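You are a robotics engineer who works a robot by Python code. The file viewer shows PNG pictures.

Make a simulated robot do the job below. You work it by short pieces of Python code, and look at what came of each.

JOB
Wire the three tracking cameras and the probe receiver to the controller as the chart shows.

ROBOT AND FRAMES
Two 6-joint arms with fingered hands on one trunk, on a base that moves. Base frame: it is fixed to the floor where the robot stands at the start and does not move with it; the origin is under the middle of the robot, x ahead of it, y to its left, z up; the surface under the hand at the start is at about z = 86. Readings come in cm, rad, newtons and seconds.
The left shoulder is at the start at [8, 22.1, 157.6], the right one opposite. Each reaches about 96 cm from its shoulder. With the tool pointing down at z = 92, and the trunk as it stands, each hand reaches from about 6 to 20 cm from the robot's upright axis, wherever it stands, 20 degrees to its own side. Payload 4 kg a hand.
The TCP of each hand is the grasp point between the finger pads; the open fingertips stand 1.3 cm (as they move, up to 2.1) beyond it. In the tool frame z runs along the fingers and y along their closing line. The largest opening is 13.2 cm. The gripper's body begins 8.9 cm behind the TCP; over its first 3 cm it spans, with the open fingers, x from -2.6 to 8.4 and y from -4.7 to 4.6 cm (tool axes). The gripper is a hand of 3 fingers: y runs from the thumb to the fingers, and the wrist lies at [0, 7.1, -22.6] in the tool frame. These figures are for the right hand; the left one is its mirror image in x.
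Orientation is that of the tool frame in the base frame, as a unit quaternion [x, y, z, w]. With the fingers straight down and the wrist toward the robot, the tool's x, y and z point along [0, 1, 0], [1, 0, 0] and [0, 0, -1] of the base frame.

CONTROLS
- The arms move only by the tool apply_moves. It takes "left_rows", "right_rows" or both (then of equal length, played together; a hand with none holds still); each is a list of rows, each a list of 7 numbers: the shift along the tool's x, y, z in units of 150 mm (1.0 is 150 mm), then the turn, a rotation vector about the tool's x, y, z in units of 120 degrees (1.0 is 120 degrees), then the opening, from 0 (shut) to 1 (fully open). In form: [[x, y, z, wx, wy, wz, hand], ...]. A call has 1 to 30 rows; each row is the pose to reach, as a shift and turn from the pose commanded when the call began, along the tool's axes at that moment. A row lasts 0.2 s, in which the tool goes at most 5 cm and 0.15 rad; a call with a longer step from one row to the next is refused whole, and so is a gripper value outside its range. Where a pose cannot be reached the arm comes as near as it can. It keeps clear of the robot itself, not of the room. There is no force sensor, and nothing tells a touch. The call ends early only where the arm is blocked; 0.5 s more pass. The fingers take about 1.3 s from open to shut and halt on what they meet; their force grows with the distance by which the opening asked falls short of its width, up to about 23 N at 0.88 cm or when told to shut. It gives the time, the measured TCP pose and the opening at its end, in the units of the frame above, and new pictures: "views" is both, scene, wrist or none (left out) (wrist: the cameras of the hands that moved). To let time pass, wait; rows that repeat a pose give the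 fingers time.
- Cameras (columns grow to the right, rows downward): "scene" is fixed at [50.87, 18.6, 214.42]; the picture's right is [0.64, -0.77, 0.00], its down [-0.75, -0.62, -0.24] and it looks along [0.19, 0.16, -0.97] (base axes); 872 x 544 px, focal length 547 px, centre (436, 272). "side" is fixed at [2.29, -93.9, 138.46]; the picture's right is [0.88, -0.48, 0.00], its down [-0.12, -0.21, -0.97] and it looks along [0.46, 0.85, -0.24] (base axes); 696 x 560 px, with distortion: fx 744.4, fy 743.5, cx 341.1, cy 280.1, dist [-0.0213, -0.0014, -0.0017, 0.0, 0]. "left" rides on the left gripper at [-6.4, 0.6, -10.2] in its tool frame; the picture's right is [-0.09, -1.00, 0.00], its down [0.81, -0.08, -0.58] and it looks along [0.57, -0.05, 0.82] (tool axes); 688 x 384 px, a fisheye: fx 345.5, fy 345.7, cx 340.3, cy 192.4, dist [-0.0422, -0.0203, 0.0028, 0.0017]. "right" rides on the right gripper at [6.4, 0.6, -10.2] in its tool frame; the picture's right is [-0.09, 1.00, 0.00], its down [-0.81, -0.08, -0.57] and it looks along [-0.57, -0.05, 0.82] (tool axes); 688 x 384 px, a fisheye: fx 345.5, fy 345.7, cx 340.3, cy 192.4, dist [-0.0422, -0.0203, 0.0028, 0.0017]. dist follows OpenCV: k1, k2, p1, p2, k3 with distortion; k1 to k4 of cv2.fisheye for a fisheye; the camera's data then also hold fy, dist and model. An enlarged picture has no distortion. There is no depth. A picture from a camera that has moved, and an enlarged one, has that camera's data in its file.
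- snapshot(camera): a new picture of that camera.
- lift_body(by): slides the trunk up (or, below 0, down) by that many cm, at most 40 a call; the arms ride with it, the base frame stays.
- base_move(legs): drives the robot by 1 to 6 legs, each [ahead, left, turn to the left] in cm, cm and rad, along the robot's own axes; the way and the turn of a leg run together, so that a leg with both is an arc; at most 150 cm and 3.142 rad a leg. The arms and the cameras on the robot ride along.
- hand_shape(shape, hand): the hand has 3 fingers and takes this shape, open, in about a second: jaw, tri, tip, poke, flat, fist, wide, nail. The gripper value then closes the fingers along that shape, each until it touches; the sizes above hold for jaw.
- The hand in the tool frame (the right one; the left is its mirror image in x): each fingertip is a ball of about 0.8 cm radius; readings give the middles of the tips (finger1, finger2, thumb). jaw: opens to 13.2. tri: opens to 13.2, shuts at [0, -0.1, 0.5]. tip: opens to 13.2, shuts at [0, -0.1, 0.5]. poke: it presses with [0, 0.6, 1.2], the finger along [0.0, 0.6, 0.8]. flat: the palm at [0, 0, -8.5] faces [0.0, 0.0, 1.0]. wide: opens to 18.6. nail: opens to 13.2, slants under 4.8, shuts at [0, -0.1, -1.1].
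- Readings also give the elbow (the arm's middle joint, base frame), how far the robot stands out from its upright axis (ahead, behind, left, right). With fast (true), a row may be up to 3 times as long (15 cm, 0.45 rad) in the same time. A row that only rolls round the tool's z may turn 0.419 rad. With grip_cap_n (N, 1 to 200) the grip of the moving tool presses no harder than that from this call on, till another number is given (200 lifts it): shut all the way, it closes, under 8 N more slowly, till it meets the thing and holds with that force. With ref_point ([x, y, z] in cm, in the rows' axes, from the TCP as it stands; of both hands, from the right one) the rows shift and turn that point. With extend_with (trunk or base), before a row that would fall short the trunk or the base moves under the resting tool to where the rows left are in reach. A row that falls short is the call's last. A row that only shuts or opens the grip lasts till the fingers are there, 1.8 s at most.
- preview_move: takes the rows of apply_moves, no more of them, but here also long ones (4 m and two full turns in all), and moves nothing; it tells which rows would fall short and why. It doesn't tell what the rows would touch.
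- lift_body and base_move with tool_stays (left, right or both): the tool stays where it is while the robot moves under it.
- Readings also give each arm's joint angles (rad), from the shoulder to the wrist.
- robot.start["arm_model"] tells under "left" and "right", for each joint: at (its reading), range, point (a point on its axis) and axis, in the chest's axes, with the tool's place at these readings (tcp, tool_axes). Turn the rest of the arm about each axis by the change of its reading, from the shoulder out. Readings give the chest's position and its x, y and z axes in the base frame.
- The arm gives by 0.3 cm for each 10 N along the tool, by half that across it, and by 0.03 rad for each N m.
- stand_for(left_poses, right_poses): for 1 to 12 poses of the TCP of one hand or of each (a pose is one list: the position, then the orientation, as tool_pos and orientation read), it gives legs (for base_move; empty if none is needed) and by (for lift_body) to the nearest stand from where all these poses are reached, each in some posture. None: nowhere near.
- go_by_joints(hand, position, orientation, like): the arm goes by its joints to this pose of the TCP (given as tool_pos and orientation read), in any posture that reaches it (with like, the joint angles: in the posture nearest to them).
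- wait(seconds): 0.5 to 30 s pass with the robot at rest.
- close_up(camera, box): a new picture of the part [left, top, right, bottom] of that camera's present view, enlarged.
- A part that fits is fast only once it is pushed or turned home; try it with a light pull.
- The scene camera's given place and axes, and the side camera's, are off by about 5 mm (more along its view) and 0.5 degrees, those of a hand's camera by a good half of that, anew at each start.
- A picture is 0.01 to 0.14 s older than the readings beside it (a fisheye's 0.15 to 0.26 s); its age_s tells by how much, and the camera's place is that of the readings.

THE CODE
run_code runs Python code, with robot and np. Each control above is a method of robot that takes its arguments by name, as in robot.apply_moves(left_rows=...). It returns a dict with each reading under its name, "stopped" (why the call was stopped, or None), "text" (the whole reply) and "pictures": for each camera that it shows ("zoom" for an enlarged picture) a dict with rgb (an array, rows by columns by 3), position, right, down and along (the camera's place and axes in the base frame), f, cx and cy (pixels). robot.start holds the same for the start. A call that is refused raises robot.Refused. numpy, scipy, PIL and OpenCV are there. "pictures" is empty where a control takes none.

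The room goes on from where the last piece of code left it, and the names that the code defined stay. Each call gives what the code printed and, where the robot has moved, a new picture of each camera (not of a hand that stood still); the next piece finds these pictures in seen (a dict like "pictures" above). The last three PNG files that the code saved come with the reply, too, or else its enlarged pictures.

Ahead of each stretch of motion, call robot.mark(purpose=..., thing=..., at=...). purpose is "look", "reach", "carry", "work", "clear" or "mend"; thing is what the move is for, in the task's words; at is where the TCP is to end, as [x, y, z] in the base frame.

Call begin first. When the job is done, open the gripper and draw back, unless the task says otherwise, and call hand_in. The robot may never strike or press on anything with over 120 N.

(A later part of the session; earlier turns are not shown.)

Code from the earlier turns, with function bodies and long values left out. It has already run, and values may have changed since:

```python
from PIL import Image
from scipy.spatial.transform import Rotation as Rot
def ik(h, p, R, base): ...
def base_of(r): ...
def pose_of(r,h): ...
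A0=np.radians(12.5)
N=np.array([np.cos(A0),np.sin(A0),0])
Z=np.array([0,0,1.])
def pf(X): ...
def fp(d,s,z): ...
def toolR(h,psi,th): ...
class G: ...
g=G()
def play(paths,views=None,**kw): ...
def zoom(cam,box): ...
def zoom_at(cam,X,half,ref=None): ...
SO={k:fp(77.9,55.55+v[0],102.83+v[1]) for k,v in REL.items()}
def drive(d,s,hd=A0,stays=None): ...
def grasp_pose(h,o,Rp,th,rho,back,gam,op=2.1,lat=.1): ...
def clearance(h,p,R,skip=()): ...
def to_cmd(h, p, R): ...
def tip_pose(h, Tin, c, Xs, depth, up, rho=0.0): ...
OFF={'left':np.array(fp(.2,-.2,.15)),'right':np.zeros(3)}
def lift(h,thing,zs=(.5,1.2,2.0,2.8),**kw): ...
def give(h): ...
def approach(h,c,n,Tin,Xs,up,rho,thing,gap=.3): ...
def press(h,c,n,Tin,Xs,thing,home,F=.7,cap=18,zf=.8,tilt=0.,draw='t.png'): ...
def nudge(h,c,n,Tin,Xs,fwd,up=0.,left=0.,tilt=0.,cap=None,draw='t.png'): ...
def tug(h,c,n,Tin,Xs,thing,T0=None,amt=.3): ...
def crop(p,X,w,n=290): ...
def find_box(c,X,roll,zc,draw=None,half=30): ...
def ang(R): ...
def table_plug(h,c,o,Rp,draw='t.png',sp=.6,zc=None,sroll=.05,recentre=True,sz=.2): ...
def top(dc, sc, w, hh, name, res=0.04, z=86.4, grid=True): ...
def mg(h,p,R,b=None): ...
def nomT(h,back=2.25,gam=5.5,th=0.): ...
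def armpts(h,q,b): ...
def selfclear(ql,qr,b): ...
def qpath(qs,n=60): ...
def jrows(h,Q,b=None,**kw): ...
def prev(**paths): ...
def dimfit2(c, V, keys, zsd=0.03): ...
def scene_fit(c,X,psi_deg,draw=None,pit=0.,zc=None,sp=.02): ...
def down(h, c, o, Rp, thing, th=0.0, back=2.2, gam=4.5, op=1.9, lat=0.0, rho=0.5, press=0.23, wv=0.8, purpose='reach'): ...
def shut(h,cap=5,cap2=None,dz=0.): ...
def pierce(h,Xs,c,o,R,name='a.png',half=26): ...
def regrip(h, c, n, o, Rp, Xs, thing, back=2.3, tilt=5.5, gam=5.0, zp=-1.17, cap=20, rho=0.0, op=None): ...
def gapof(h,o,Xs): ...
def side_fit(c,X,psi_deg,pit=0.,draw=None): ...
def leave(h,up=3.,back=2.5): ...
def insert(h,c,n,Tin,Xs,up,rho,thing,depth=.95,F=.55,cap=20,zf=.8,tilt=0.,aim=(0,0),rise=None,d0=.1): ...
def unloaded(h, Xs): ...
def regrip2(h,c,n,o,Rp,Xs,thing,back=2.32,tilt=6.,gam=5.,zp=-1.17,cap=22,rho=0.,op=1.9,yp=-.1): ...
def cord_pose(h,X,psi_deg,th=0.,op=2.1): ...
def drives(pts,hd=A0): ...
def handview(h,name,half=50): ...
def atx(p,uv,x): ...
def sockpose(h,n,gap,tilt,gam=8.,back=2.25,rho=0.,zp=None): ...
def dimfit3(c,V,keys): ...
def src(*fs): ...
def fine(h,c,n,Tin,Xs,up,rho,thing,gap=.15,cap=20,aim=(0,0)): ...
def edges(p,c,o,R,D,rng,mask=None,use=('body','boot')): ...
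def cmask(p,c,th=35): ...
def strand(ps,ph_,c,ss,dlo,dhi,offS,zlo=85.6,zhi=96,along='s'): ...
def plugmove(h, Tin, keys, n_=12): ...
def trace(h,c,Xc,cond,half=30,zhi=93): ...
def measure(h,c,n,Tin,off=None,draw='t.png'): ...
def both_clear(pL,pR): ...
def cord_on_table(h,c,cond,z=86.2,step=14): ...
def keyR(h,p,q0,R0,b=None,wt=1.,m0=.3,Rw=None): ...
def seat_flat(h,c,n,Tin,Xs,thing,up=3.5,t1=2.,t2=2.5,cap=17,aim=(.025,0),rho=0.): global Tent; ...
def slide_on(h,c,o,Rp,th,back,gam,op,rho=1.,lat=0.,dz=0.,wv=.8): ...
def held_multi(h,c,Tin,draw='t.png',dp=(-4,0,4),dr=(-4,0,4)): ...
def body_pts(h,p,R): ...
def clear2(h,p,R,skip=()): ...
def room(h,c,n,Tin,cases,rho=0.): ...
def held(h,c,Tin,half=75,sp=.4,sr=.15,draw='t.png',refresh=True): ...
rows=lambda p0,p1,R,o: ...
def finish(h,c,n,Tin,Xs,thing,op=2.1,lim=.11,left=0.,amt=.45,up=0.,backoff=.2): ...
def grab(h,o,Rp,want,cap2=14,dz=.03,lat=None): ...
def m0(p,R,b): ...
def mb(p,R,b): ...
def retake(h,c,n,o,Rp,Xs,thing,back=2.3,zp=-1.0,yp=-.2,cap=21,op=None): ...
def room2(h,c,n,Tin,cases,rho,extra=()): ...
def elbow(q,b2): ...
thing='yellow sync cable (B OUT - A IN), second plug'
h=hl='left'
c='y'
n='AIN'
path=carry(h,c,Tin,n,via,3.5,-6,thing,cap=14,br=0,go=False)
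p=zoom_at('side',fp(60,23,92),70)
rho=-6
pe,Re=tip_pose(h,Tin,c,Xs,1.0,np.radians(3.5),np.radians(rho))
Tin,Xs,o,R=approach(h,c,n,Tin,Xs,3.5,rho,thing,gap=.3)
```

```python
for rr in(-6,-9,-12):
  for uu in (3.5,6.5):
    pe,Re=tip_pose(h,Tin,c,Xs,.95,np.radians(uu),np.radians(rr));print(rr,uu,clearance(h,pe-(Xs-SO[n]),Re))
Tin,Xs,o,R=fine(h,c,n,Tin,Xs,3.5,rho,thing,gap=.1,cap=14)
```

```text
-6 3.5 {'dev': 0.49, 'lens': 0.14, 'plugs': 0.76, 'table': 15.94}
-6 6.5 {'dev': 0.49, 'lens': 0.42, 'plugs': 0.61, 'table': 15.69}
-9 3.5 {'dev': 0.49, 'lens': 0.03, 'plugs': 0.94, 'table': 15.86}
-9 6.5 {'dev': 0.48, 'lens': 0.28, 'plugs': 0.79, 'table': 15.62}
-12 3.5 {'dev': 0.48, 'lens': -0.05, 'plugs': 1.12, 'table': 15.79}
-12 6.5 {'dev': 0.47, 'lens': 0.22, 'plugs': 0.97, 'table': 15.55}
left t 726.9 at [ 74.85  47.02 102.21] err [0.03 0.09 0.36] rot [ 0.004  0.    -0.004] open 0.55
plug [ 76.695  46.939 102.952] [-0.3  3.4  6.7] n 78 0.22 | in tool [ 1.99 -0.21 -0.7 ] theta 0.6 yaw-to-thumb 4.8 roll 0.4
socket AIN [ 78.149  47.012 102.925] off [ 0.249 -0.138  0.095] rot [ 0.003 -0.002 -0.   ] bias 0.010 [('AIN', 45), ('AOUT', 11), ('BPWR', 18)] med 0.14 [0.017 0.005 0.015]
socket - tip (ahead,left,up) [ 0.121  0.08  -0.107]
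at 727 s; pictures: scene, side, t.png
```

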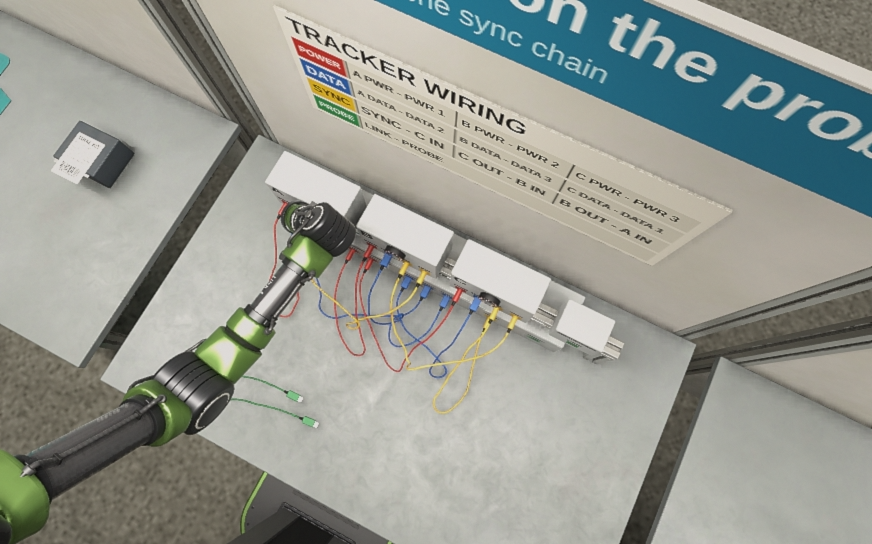

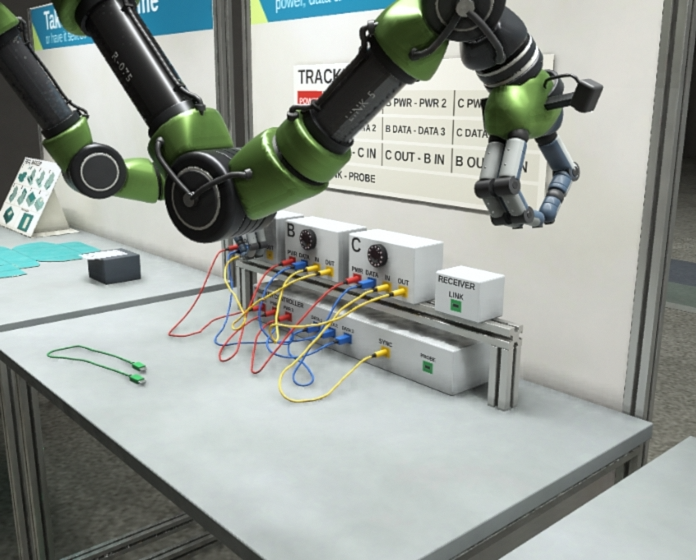

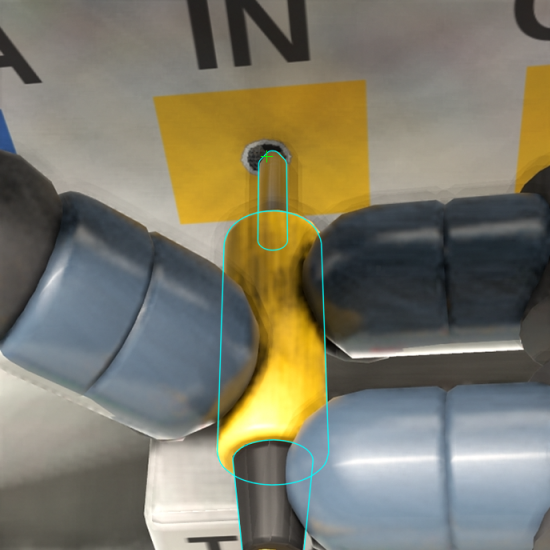

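```python
p,Rt=pose_of(g.r,h);print(clearance(h,p-(Xs-SO[n]),Rt));print(g.r[h+'_fingertips'])
p=zoom_at('side',SO['AIN']+Z*4-N*2,58);Image.fromarray(p['rgb']).resize((1044,840)).save('s2.png')
p=zoom('left',[330,150,590,384]);Image.fromarray(p['rgb'][::-1,::-1]).save('s.png')
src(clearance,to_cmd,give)
```

```text
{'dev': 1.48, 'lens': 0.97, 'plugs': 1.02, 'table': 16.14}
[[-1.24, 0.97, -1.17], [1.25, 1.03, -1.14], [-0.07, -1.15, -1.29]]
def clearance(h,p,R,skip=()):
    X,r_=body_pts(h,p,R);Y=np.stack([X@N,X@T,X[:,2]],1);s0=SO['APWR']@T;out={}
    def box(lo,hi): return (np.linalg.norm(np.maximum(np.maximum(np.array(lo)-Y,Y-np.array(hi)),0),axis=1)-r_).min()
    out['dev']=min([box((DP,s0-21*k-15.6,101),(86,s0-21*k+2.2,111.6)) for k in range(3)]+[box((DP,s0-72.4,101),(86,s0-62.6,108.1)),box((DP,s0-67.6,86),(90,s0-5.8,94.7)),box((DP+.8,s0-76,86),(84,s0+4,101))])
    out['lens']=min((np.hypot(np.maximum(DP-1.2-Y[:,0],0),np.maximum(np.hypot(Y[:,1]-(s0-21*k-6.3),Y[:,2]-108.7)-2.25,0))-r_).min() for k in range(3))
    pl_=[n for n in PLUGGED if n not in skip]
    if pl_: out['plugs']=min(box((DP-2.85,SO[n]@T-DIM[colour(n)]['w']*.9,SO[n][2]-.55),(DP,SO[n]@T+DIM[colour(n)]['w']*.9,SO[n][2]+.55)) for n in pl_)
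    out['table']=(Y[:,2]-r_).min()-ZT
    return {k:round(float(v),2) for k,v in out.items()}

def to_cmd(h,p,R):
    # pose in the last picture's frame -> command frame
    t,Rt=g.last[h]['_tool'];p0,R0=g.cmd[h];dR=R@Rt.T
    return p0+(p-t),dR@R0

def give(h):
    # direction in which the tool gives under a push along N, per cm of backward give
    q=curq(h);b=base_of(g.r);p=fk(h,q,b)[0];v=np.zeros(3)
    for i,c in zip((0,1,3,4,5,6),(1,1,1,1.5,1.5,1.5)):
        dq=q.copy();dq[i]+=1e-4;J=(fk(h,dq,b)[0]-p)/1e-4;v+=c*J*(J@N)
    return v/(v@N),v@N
at 727 s; pictures: s2.png, s.png
```

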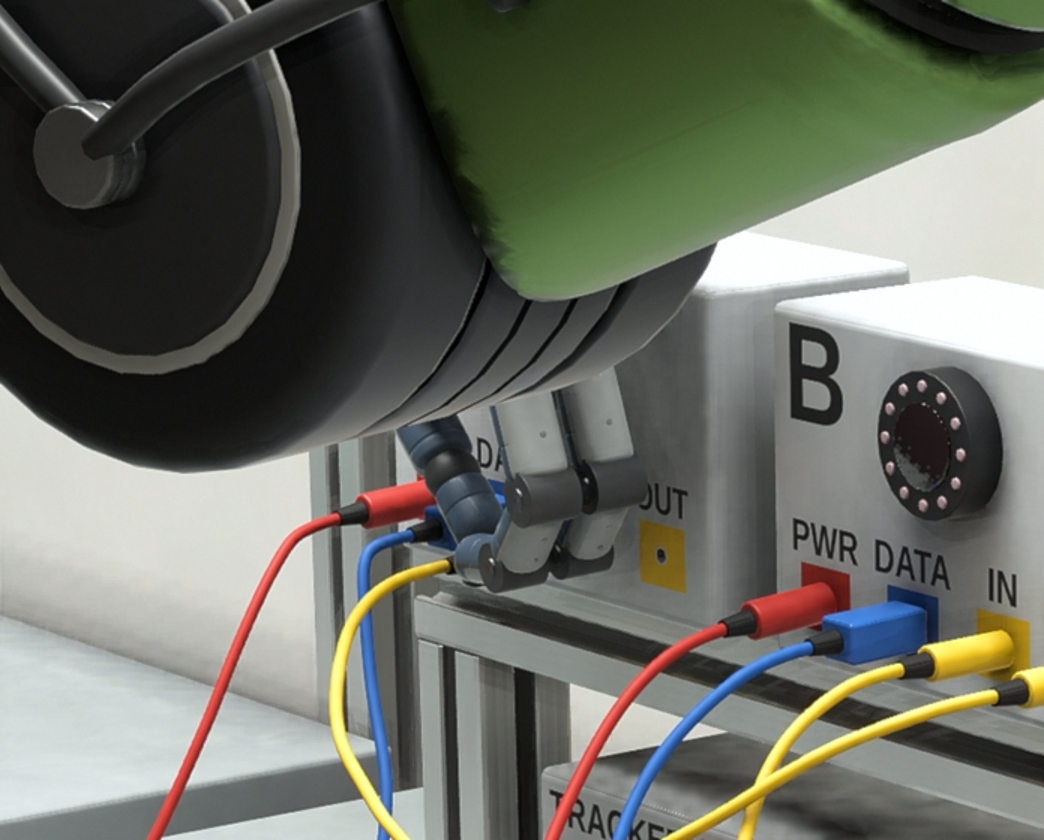

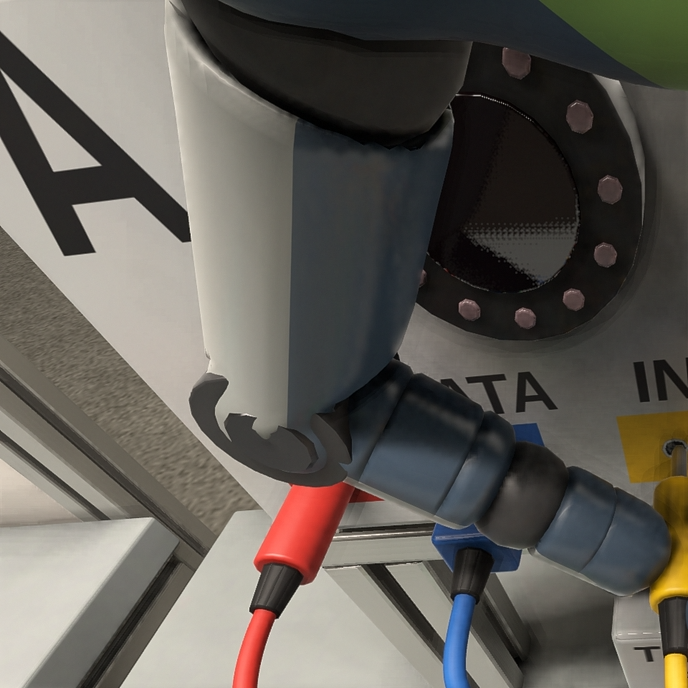

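```python
Tent=Tin;Tin,Xs,o,R=insert(h,c,n,Tin,Xs,4,rho,thing,depth=.95,F=.5,cap=16,tilt=3,aim=(-.01,.04));gapof(h,o,Xs)
```

```text
left t 728.8 at [ 75.77  47.   102.18] err [-0.52  0.06  0.11] rot [0.004 0.006 0.   ] open 0.45
[[-1.24, 0.97, -1.17], [1.25, 1.03, -1.14], [-0.01, -0.94, -1.25]]
plug [ 77.546  47.118 102.987] [-0.   4.   6.5] n 67 0.37 | in tool [ 1.9  -0.19 -0.58] theta 3.1 yaw-to-thumb 4.3 roll 0.4
socket AIN [ 78.133  47.107 103.02 ] off [ 0.233 -0.043  0.19 ] rot [ 0.003 -0.002  0.002] bias 0.009 [('AIN', 26), ('APWR', 25), ('BPWR', 37)] med 0.13 [0.006 0.003 0.006]
socket - tip (ahead,left,up) [-0.745 -0.011 -0.061]
gap on the axis 0.624
gap on the axis 0.624
at 729 s; pictures: scene, left, side, t.png
```

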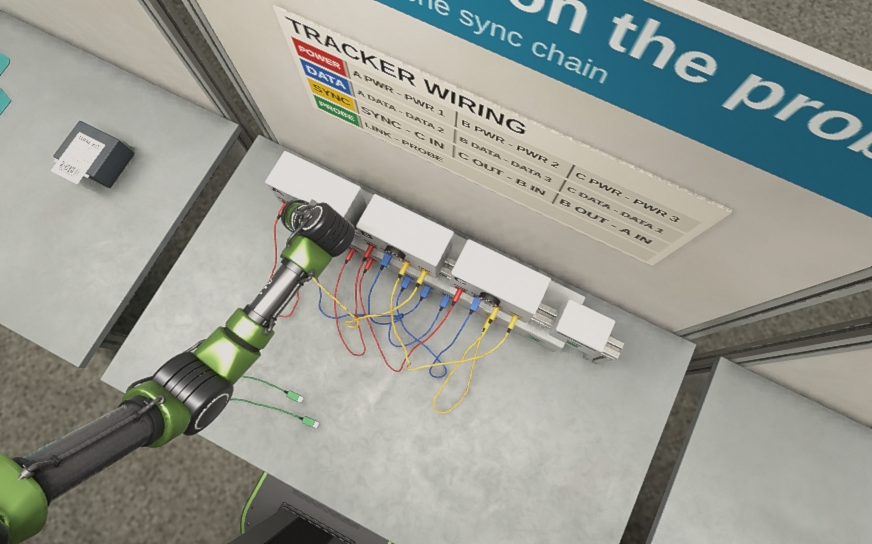

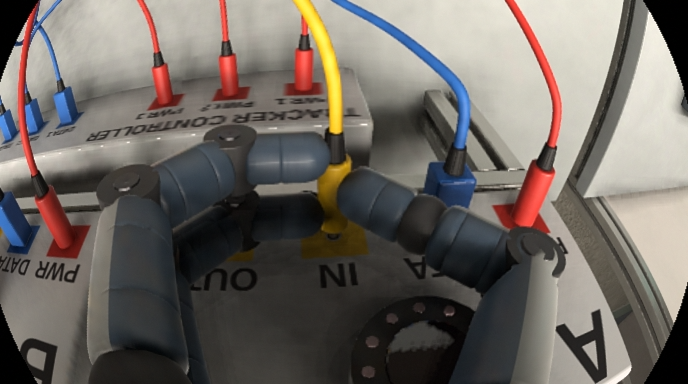

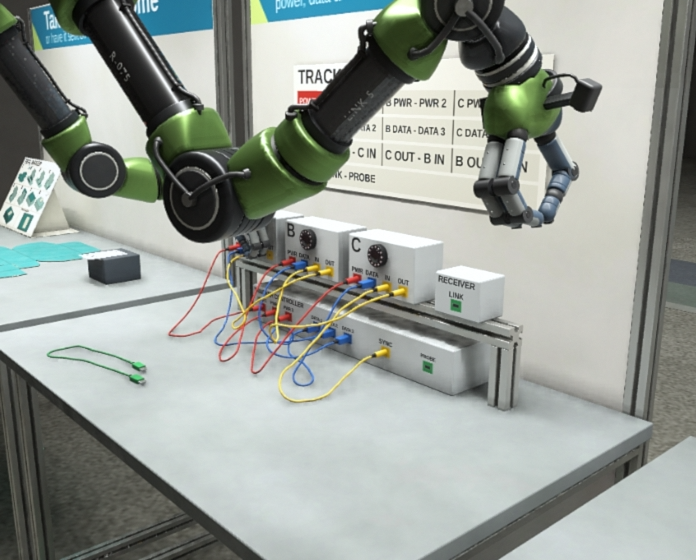

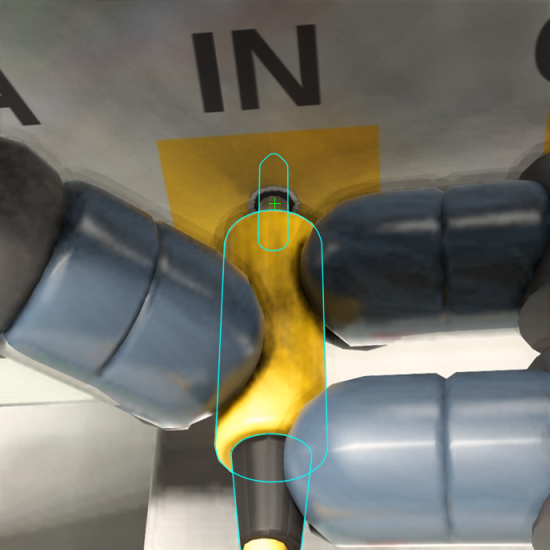

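```python
for rr in(-3,-6,-9):
  for tl in (9,11,13):
    R_=Rot.from_rotvec(-N*np.radians(rr)).as_matrix()@toolR(h,A0-np.radians(4.5),np.radians(tl));C_=SO[n]-N*(2.3-.3)-Z*.05;p_=C_-R_@np.array([0,-.1,-1.1]);print(rr,tl,clearance(h,p_,R_),[round(float(x[1]),2) for x in ik(h,p_+OFF[h],R_,base_of(g.r))])
```

```text
-3 9 {'dev': 0.11, 'lens': 0.21, 'plugs': 0.37, 'table': 15.7} [0.45, 0.45]
-3 11 {'dev': 0.12, 'lens': 0.39, 'plugs': 0.36, 'table': 15.66} [0.47, 0.47]
-3 13 {'dev': 0.13, 'lens': 0.56, 'plugs': 0.35, 'table': 15.61} [0.49, 0.49]
-6 9 {'dev': 0.11, 'lens': 0.19, 'plugs': 0.54, 'table': 15.62} [0.44, 0.44]
-6 11 {'dev': 0.12, 'lens': 0.36, 'plugs': 0.53, 'table': 15.58} [0.46, 0.46]
-6 13 {'dev': 0.13, 'lens': 0.47, 'plugs': 0.52, 'table': 15.54} [0.48, 0.48]
-9 9 {'dev': 0.11, 'lens': 0.04, 'plugs': 0.71, 'table': 15.55} [0.44, 0.44]
-9 11 {'dev': 0.12, 'lens': 0.16, 'plugs': 0.7, 'table': 15.51} [0.46, 0.46]
-9 13 {'dev': 0.13, 'lens': 0.29, 'plugs': 0.69, 'table': 15.47} [0.48, 0.48]
at 729 s; pictures: none, as the robot has not moved
```

```python
Tin,Xs,o,R=regrip2(h,c,n,o,R,Xs,thing,back=2.3,tilt=10,gam=4.5,zp=-1.1,cap=22,rho=-5.5,op=1.7);Tent=Tin
```

```text
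gap on the axis 0.624
unload [-0.47  0.05 -0.25] shift [-0.33 -0.05 -0.29]
left t 732.0 at [ 75.48  47.09 101.69] err [-0.    0.14  0.17] rot [ 0.     0.006 -0.   ] open 0.66
[[-1.24, 0.99, -1.14], [1.2, 1.13, -1.08], [-0.01, -1.03, -1.41]]
plug [ 77.588  46.905 103.037] [ 2.   0.3 -0. ] n 79 0.35 | in tool [ 2.23 -0.18 -1.  ] theta 9.5 yaw-to-thumb 6.7 roll -4.4
socket AIN [ 78.116  46.942 103.013] off [ 0.216 -0.208  0.183] rot [ 0.003 -0.001  0.001] bias 0.010 [('AIN', 36), ('APWR', 13), ('BPWR', 22)] med 0.10 [0.01  0.004 0.008]
socket - tip (ahead,left,up) [-0.807 -0.01  -0.032]
gap on the axis 0.496
at 732 s; pictures: scene, left, side, t.png
```

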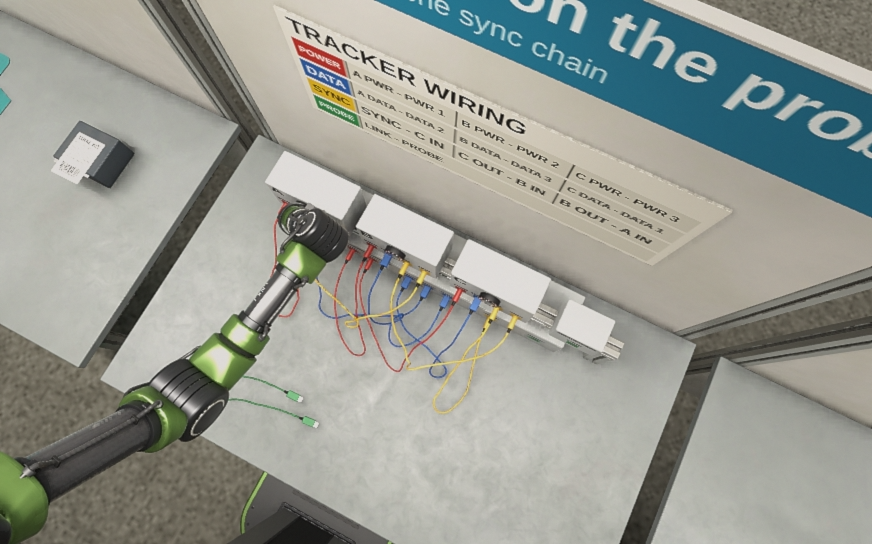

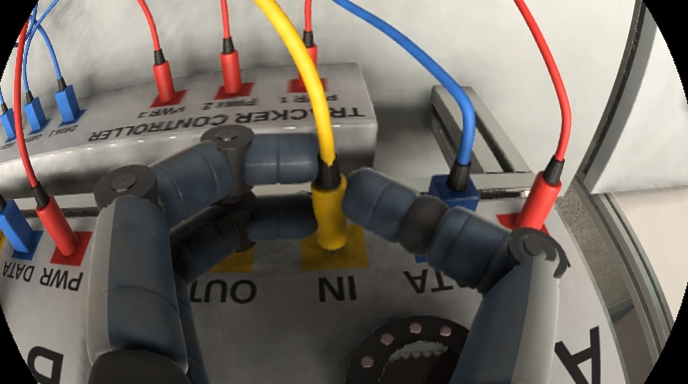

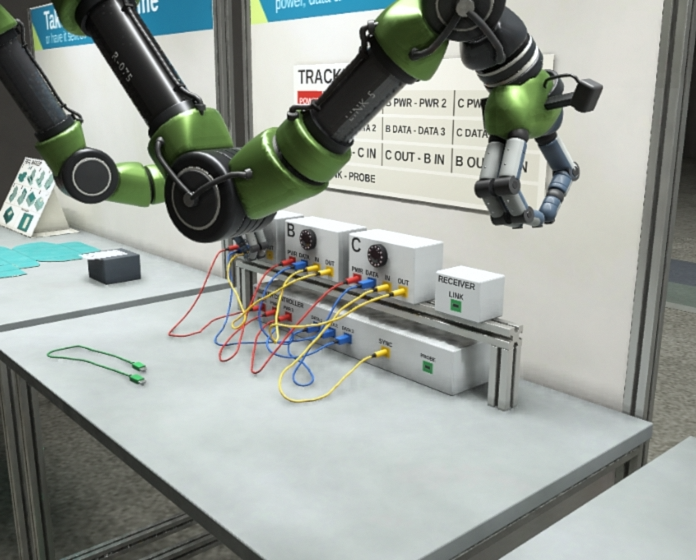

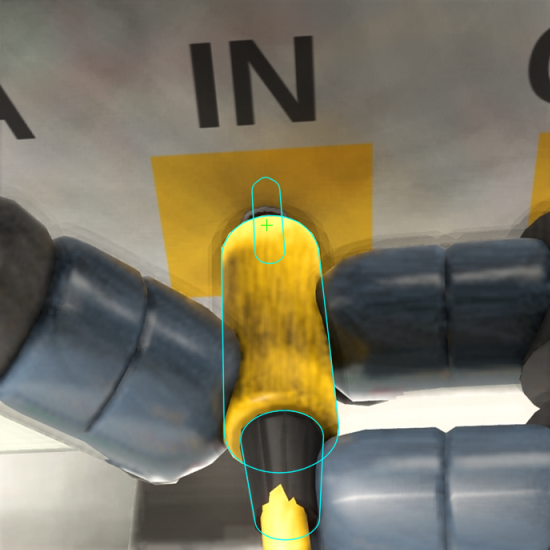

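```python
Tin,Xs,o,R=press(h,c,n,Tin,Xs,thing,1.65,F=.95,cap=22,tilt=2);gapof(h,o,Xs);p,Rt=pose_of(g.r,h);print(clearance(h,p-(Xs-SO[n]),Rt))
```

```text
left t 733.3 at [ 75.99  47.1  101.72] err [-0.95  0.22 -0.27] rot [-0.001  0.01   0.005] open 0.65
[[-1.24, 0.99, -1.14], [1.2, 1.13, -1.08], [-0.01, -1.03, -1.41]]
plug [ 77.807  47.025 103.04 ] [ 2.4 -2.2 -0.1] n 78 0.36 | in tool [ 2.03 -0.11 -0.93] theta 13.7 yaw-to-thumb 6.6 roll -4.4
socket AIN [ 78.275  47.059 102.943] off [ 0.375 -0.091  0.113] rot [ 0.003 -0.001  0.002] bias 0.010 [('AIN', 29), ('APWR', 20), ('BPWR', 38)] med 0.13 [0.006 0.003 0.006]
socket - tip (ahead,left,up) [-0.865 -0.023 -0.045]
gap on the axis 0.338
{'dev': 0.61, 'lens': 0.89, 'plugs': 0.4, 'table': 15.49}
at 733 s; pictures: scene, left, side, t.png
```

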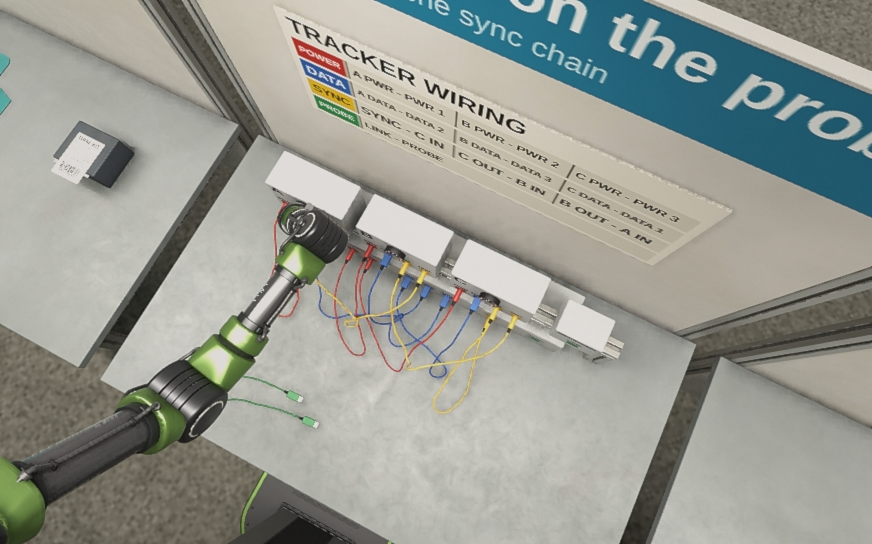

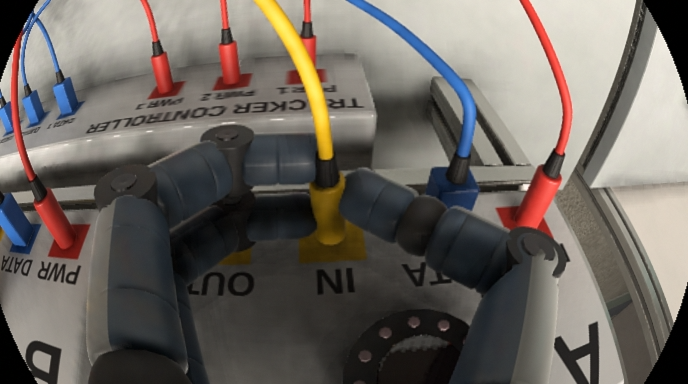

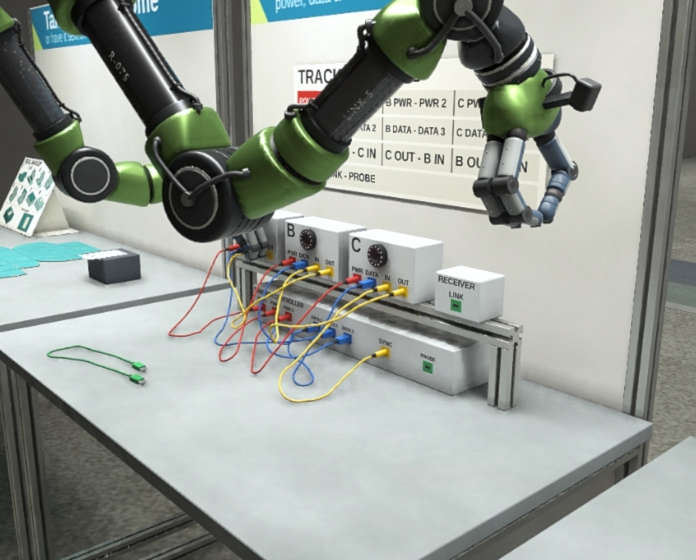

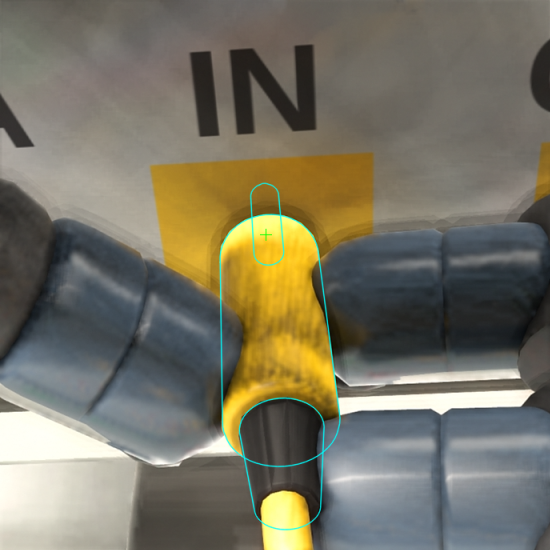

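```python
Tin,Xs,o,R=nudge(h,c,n,Tin,Xs,.35,up=-.02,left=.08,cap=23);gapof(h,o,Xs);p,Rt=pose_of(g.r,h);print(clearance(h,p-(Xs-SO[n]),Rt))
```

```text
left t 734.2 at [ 76.44  47.13 101.76] err [-0.84  0.18 -0.21] rot [-0.001  0.008  0.002] open 0.65
[[-1.24, 0.99, -1.14], [1.2, 1.13, -1.08], [-0.01, -1.03, -1.41]]
plug [ 78.07   47.014 103.058] [ 1.8 -2.5 -0.1] n 75 0.39 | in tool [ 2.   -0.09 -0.92] theta 14.0 yaw-to-thumb 6.1 roll -4.5
socket AIN [ 78.237  47.031 102.967] off [ 0.337 -0.119  0.137] rot [0.003 0.001 0.001] bias 0.010 [('AIN', 25), ('APWR', 26), ('BPWR', 34)] med 0.14 [0.006 0.004 0.006]
socket - tip (ahead,left,up) [-1.165 -0.025 -0.032]
gap on the axis 0.046
{'dev': 0.12, 'lens': 0.45, 'plugs': 0.38, 'table': 15.51}
at 734 s; pictures: scene, left, side, t.png
```

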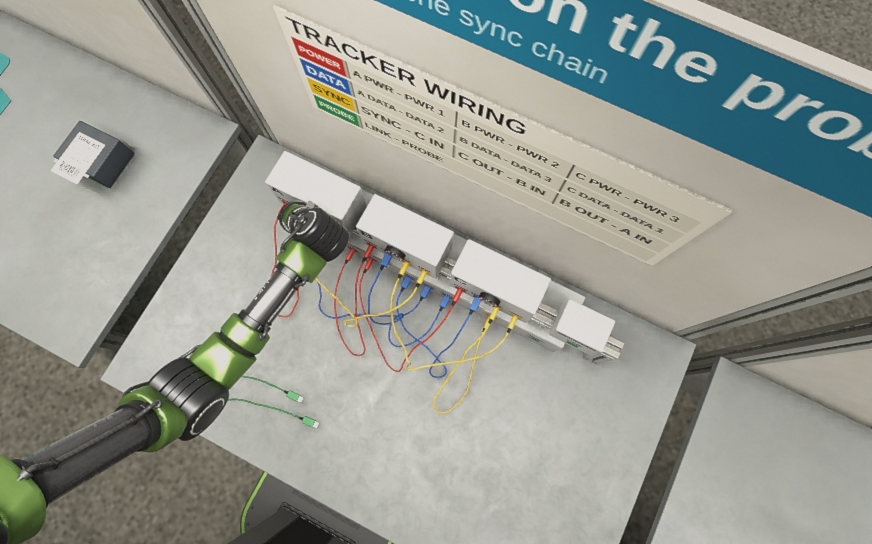

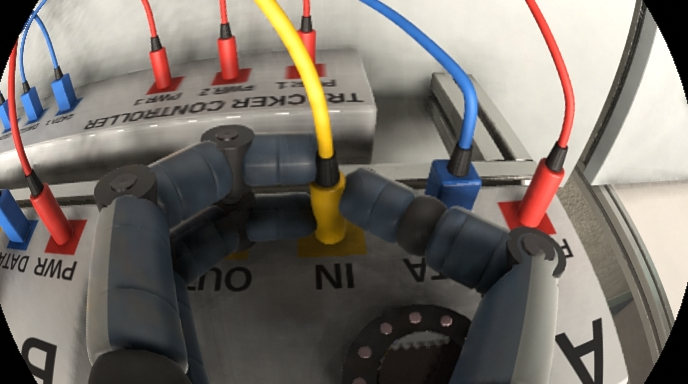

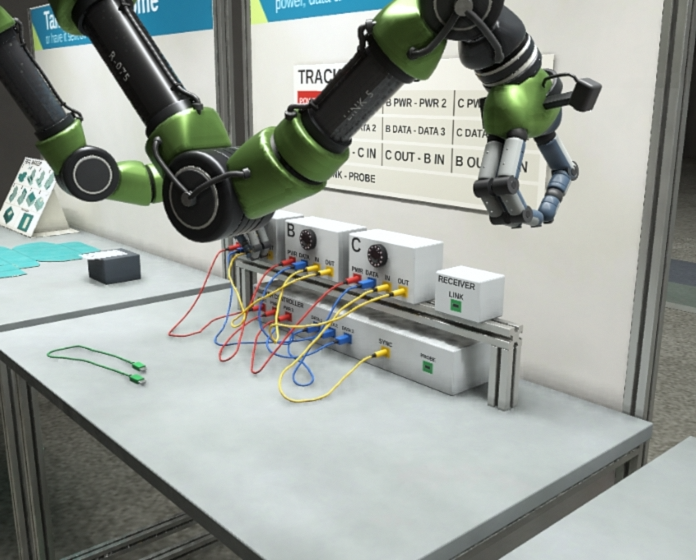

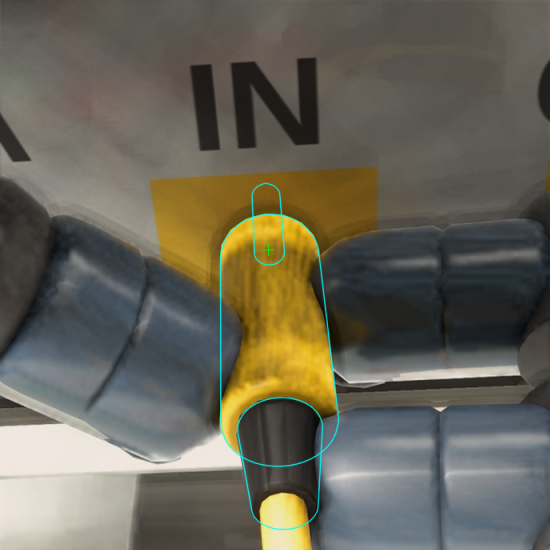

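```python
Tin,Xs,o,R=nudge(h,c,n,Tin,Xs,.27,up=0,left=.03,cap=23);gapof(h,o,Xs);p,Rt=pose_of(g.r,h);print(clearance(h,p-(Xs-SO[n]),Rt))
```

```text
left t 735.2 at [ 76.48  47.15 101.74] err [-1.07  0.17 -0.23] rot [ 0.001  0.006 -0.001] open 0.65
[[-1.24, 0.99, -1.14], [1.2, 1.13, -1.08], [-0.01, -1.03, -1.41]]
plug [ 78.007  47.011 103.032] [ 1.6 -1.8 -0.1] n 75 0.42 | in tool [ 1.96 -0.07 -0.97] theta 13.5 yaw-to-thumb 6.0 roll -4.6
socket AIN [ 78.021  47.029 102.944] off [ 0.121 -0.121  0.114] rot [ 0.002 -0.001 -0.   ] bias 0.009 [('AIN', 22), ('APWR', 30), ('BPWR', 32)] med 0.17 [0.006 0.004 0.006]
socket - tip (ahead,left,up) [-1.319 -0.019 -0.045]
gap on the axis -0.104
{'dev': -0.13, 'lens': 0.19, 'plugs': 0.38, 'table': 15.5}
at 735 s; pictures: scene, side, t.png
```

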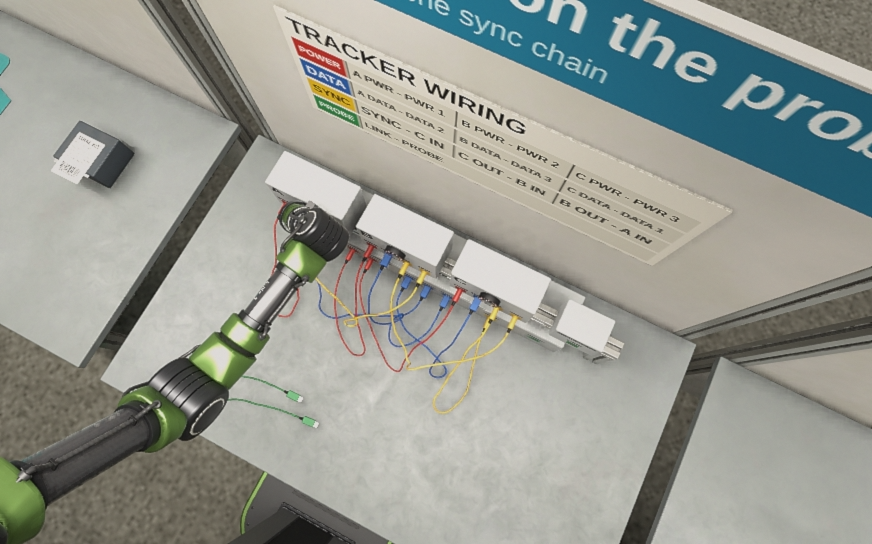

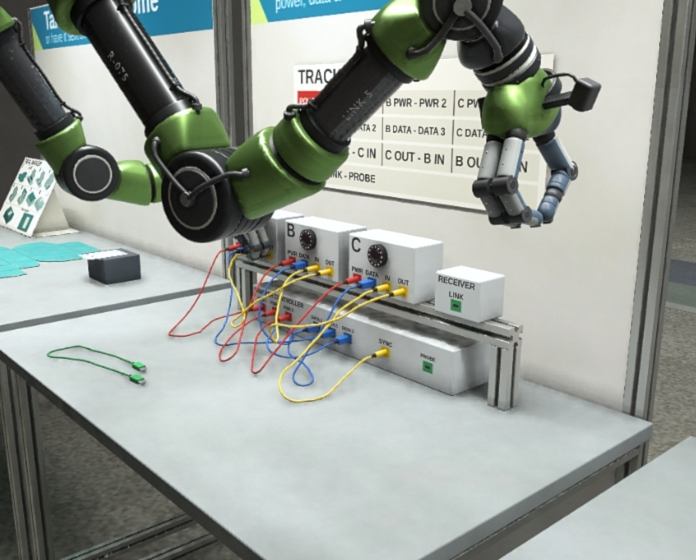

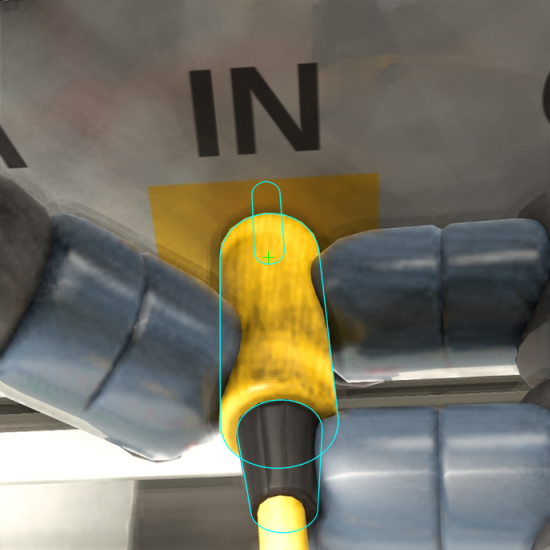

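```python
Tin,Xs,o,R=finish(h,c,n,Tin,Xs,thing,op=1.7,lim=0,amt=.45,backoff=.25)
```

```text
left t 736.1 at [ 76.33  47.13 101.5 ] err [0.41 0.14 0.21] rot [-0.003 -0.006 -0.   ] open 0.65
plug [ 78.024  46.981 102.977] [ 2.2  0.1 -0.3] n 80 0.39 | in tool [ 2.07 -0.11 -1.04] theta 12.4 yaw-to-thumb 6.6 roll -4.4
socket AIN [ 78.05   47.007 102.906] off [ 0.15  -0.143  0.076] rot [ 0.002 -0.001  0.003] bias 0.010 [('AIN', 26), ('APWR', 27), ('BPWR', 36)] med 0.14 [0.006 0.003 0.006]
socket - tip (ahead,left,up) [-1.308 -0.024 -0.072]
gap on the axis -0.075
left t 737.2 at [ 76.08  46.98 101.71] err [0.17 0.02 0.24] rot [-0.002  0.    -0.   ] open 1.76
plug [ 78.082  46.922 102.932] [ 1.6  0.9 -0.3] n 148 0.39 | in tool [ 2.35 -0.29 -0.88] theta 11.2 yaw-to-thumb 6.1 roll -4.6
socket AIN [ 78.075  46.941 102.897] off [ 0.175 -0.209  0.067] rot [ 0.003 -0.001  0.002] bias 0.010 [('AIN', 45), ('AOUT', 11), ('APWR', 17), ('BPWR', 19)] med 0.15 [0.007 0.003 0.006]
socket - tip (ahead,left,up) [-1.342 -0.018 -0.056]
gap on the axis -0.057
['PWR1', 'APWR', 'SYNC', 'CIN', 'DATA1', 'CDATA', 'DATA2', 'ADATA', 'DATA3', 'BDATA', 'PWR3', 'CPWR', 'PWR2', 'BPWR', 'BIN', 'COUT', 'BOUT', 'AIN']
at 737 s; pictures: scene, right, left, side, t.png
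```

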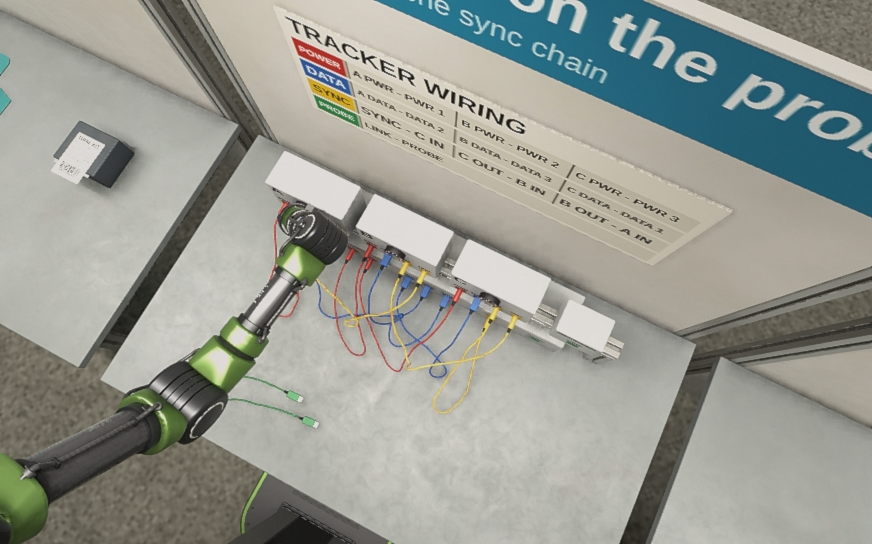

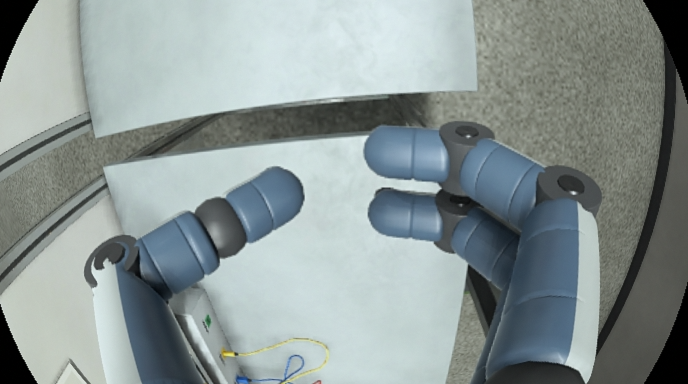

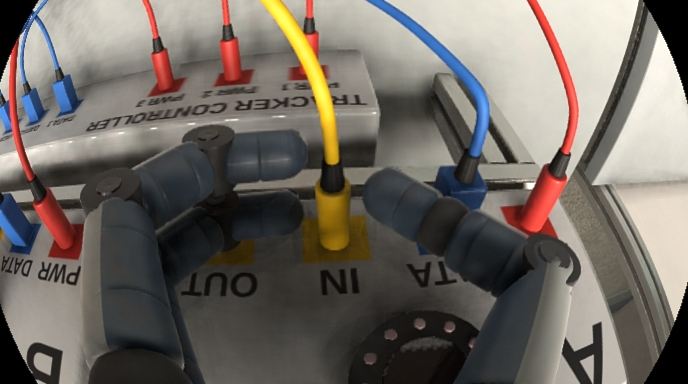

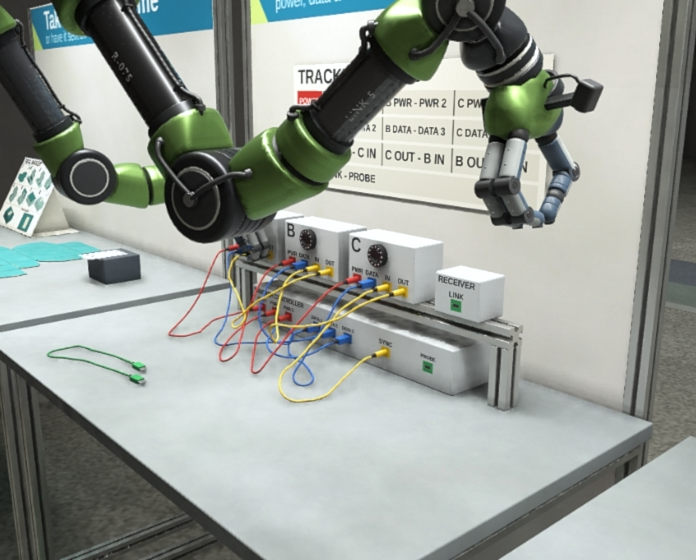

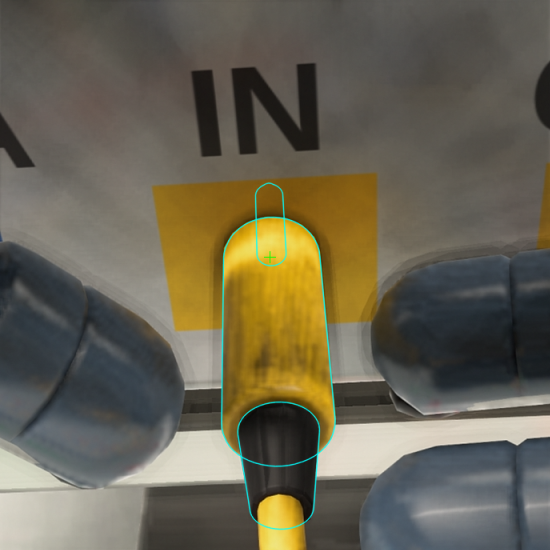

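```python
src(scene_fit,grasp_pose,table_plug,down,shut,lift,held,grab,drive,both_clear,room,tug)
top(40,42,40,24,'t.png',res=.04)
```

```text
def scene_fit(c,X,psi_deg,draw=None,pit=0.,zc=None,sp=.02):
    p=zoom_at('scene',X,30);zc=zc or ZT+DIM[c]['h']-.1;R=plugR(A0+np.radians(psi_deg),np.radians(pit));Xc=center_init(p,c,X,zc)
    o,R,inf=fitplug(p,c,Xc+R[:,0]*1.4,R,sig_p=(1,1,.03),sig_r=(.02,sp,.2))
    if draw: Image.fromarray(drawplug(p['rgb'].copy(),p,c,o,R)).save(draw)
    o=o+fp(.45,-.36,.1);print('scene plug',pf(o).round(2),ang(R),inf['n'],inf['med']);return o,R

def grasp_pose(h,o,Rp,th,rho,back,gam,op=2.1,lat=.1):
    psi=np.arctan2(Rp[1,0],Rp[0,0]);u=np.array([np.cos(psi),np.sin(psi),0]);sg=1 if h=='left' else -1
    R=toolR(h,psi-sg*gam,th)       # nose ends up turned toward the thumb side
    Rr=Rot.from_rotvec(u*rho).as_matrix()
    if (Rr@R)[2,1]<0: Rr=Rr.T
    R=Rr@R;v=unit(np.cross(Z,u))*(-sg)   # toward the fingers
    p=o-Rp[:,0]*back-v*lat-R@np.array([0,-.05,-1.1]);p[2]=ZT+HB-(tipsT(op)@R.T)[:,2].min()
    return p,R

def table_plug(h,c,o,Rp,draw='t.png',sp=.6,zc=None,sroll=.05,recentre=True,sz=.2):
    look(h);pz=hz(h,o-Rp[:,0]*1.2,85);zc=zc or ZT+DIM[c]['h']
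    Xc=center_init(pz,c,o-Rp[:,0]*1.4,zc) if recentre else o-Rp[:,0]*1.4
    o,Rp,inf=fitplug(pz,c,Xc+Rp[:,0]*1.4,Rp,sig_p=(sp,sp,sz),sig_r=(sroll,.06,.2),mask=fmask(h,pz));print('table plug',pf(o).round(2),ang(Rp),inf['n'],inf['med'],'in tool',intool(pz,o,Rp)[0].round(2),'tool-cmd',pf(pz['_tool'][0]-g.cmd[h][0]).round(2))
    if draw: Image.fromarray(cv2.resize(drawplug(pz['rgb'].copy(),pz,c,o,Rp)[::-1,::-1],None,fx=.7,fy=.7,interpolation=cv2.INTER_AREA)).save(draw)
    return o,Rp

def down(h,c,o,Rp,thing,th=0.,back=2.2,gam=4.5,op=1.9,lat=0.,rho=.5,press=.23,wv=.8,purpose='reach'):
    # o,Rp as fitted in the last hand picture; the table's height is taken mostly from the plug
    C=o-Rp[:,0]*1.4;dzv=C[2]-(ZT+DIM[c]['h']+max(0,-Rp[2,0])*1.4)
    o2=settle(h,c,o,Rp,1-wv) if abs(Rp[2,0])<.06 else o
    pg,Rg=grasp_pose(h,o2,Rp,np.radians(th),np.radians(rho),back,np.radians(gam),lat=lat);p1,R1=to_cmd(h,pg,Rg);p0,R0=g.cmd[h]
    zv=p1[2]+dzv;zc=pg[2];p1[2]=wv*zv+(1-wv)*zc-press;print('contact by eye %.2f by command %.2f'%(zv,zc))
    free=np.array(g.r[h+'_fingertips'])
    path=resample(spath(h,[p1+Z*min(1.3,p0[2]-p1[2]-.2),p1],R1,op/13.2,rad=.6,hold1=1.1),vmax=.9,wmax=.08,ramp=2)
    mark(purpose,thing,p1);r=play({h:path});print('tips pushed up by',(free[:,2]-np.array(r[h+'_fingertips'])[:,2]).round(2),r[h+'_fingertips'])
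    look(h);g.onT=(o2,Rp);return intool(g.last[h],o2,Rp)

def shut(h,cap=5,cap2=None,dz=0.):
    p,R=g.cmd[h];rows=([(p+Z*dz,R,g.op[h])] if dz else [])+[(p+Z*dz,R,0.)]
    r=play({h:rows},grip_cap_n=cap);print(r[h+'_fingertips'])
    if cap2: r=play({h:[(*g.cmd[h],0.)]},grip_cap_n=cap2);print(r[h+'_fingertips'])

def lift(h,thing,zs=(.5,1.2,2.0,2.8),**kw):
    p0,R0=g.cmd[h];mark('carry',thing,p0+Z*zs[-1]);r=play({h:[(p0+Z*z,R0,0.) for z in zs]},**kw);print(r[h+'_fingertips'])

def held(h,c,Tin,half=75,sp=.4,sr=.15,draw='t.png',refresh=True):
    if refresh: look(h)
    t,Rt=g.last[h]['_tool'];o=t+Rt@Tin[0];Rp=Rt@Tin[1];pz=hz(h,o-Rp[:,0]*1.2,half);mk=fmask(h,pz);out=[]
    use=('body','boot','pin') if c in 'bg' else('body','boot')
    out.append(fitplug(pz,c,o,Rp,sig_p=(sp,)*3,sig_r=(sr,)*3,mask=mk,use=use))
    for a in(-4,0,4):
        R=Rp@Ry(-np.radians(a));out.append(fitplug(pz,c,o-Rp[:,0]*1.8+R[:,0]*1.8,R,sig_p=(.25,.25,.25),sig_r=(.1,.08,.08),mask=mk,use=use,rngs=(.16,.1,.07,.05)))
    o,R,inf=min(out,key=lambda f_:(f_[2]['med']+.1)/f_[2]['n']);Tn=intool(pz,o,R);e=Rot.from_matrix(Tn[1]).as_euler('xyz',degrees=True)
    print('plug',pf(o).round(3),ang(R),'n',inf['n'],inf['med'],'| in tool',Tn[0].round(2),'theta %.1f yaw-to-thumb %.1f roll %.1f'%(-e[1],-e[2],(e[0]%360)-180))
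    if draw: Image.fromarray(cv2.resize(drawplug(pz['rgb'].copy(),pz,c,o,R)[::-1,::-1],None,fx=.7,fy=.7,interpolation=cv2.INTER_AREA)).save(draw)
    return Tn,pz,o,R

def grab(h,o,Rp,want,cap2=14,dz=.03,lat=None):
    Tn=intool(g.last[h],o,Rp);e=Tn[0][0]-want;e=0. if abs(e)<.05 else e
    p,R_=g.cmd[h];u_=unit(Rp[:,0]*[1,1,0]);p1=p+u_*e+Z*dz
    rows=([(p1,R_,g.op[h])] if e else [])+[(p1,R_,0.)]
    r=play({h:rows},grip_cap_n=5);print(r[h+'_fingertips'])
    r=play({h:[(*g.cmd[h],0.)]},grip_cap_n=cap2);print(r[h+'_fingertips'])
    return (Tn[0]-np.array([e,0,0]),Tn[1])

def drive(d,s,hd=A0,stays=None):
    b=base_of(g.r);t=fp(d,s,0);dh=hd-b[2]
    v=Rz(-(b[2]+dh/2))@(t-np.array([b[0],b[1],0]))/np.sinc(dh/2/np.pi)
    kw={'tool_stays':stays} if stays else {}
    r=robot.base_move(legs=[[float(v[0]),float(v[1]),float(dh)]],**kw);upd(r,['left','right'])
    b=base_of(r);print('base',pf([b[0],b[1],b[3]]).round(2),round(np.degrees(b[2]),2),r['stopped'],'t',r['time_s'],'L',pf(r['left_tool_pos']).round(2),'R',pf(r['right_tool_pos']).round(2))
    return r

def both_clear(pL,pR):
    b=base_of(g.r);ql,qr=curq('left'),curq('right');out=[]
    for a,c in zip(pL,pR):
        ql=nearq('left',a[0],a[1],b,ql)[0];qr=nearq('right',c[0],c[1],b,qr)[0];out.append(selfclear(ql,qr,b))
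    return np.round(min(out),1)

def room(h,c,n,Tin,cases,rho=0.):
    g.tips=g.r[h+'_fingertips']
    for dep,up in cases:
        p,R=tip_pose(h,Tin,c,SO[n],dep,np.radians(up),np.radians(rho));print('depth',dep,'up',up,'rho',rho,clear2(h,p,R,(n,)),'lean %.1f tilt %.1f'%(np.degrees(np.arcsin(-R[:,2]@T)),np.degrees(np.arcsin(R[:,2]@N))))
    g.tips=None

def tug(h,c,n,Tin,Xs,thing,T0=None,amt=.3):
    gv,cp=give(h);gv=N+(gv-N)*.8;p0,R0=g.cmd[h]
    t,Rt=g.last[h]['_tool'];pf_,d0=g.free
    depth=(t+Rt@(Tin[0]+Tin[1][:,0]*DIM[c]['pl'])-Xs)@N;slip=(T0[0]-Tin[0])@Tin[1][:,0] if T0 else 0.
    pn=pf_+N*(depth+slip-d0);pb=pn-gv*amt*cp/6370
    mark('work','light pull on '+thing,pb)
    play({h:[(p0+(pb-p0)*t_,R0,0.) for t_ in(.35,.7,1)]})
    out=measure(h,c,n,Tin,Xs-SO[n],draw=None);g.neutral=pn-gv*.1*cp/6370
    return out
at 737 s; pictures: t.png
```

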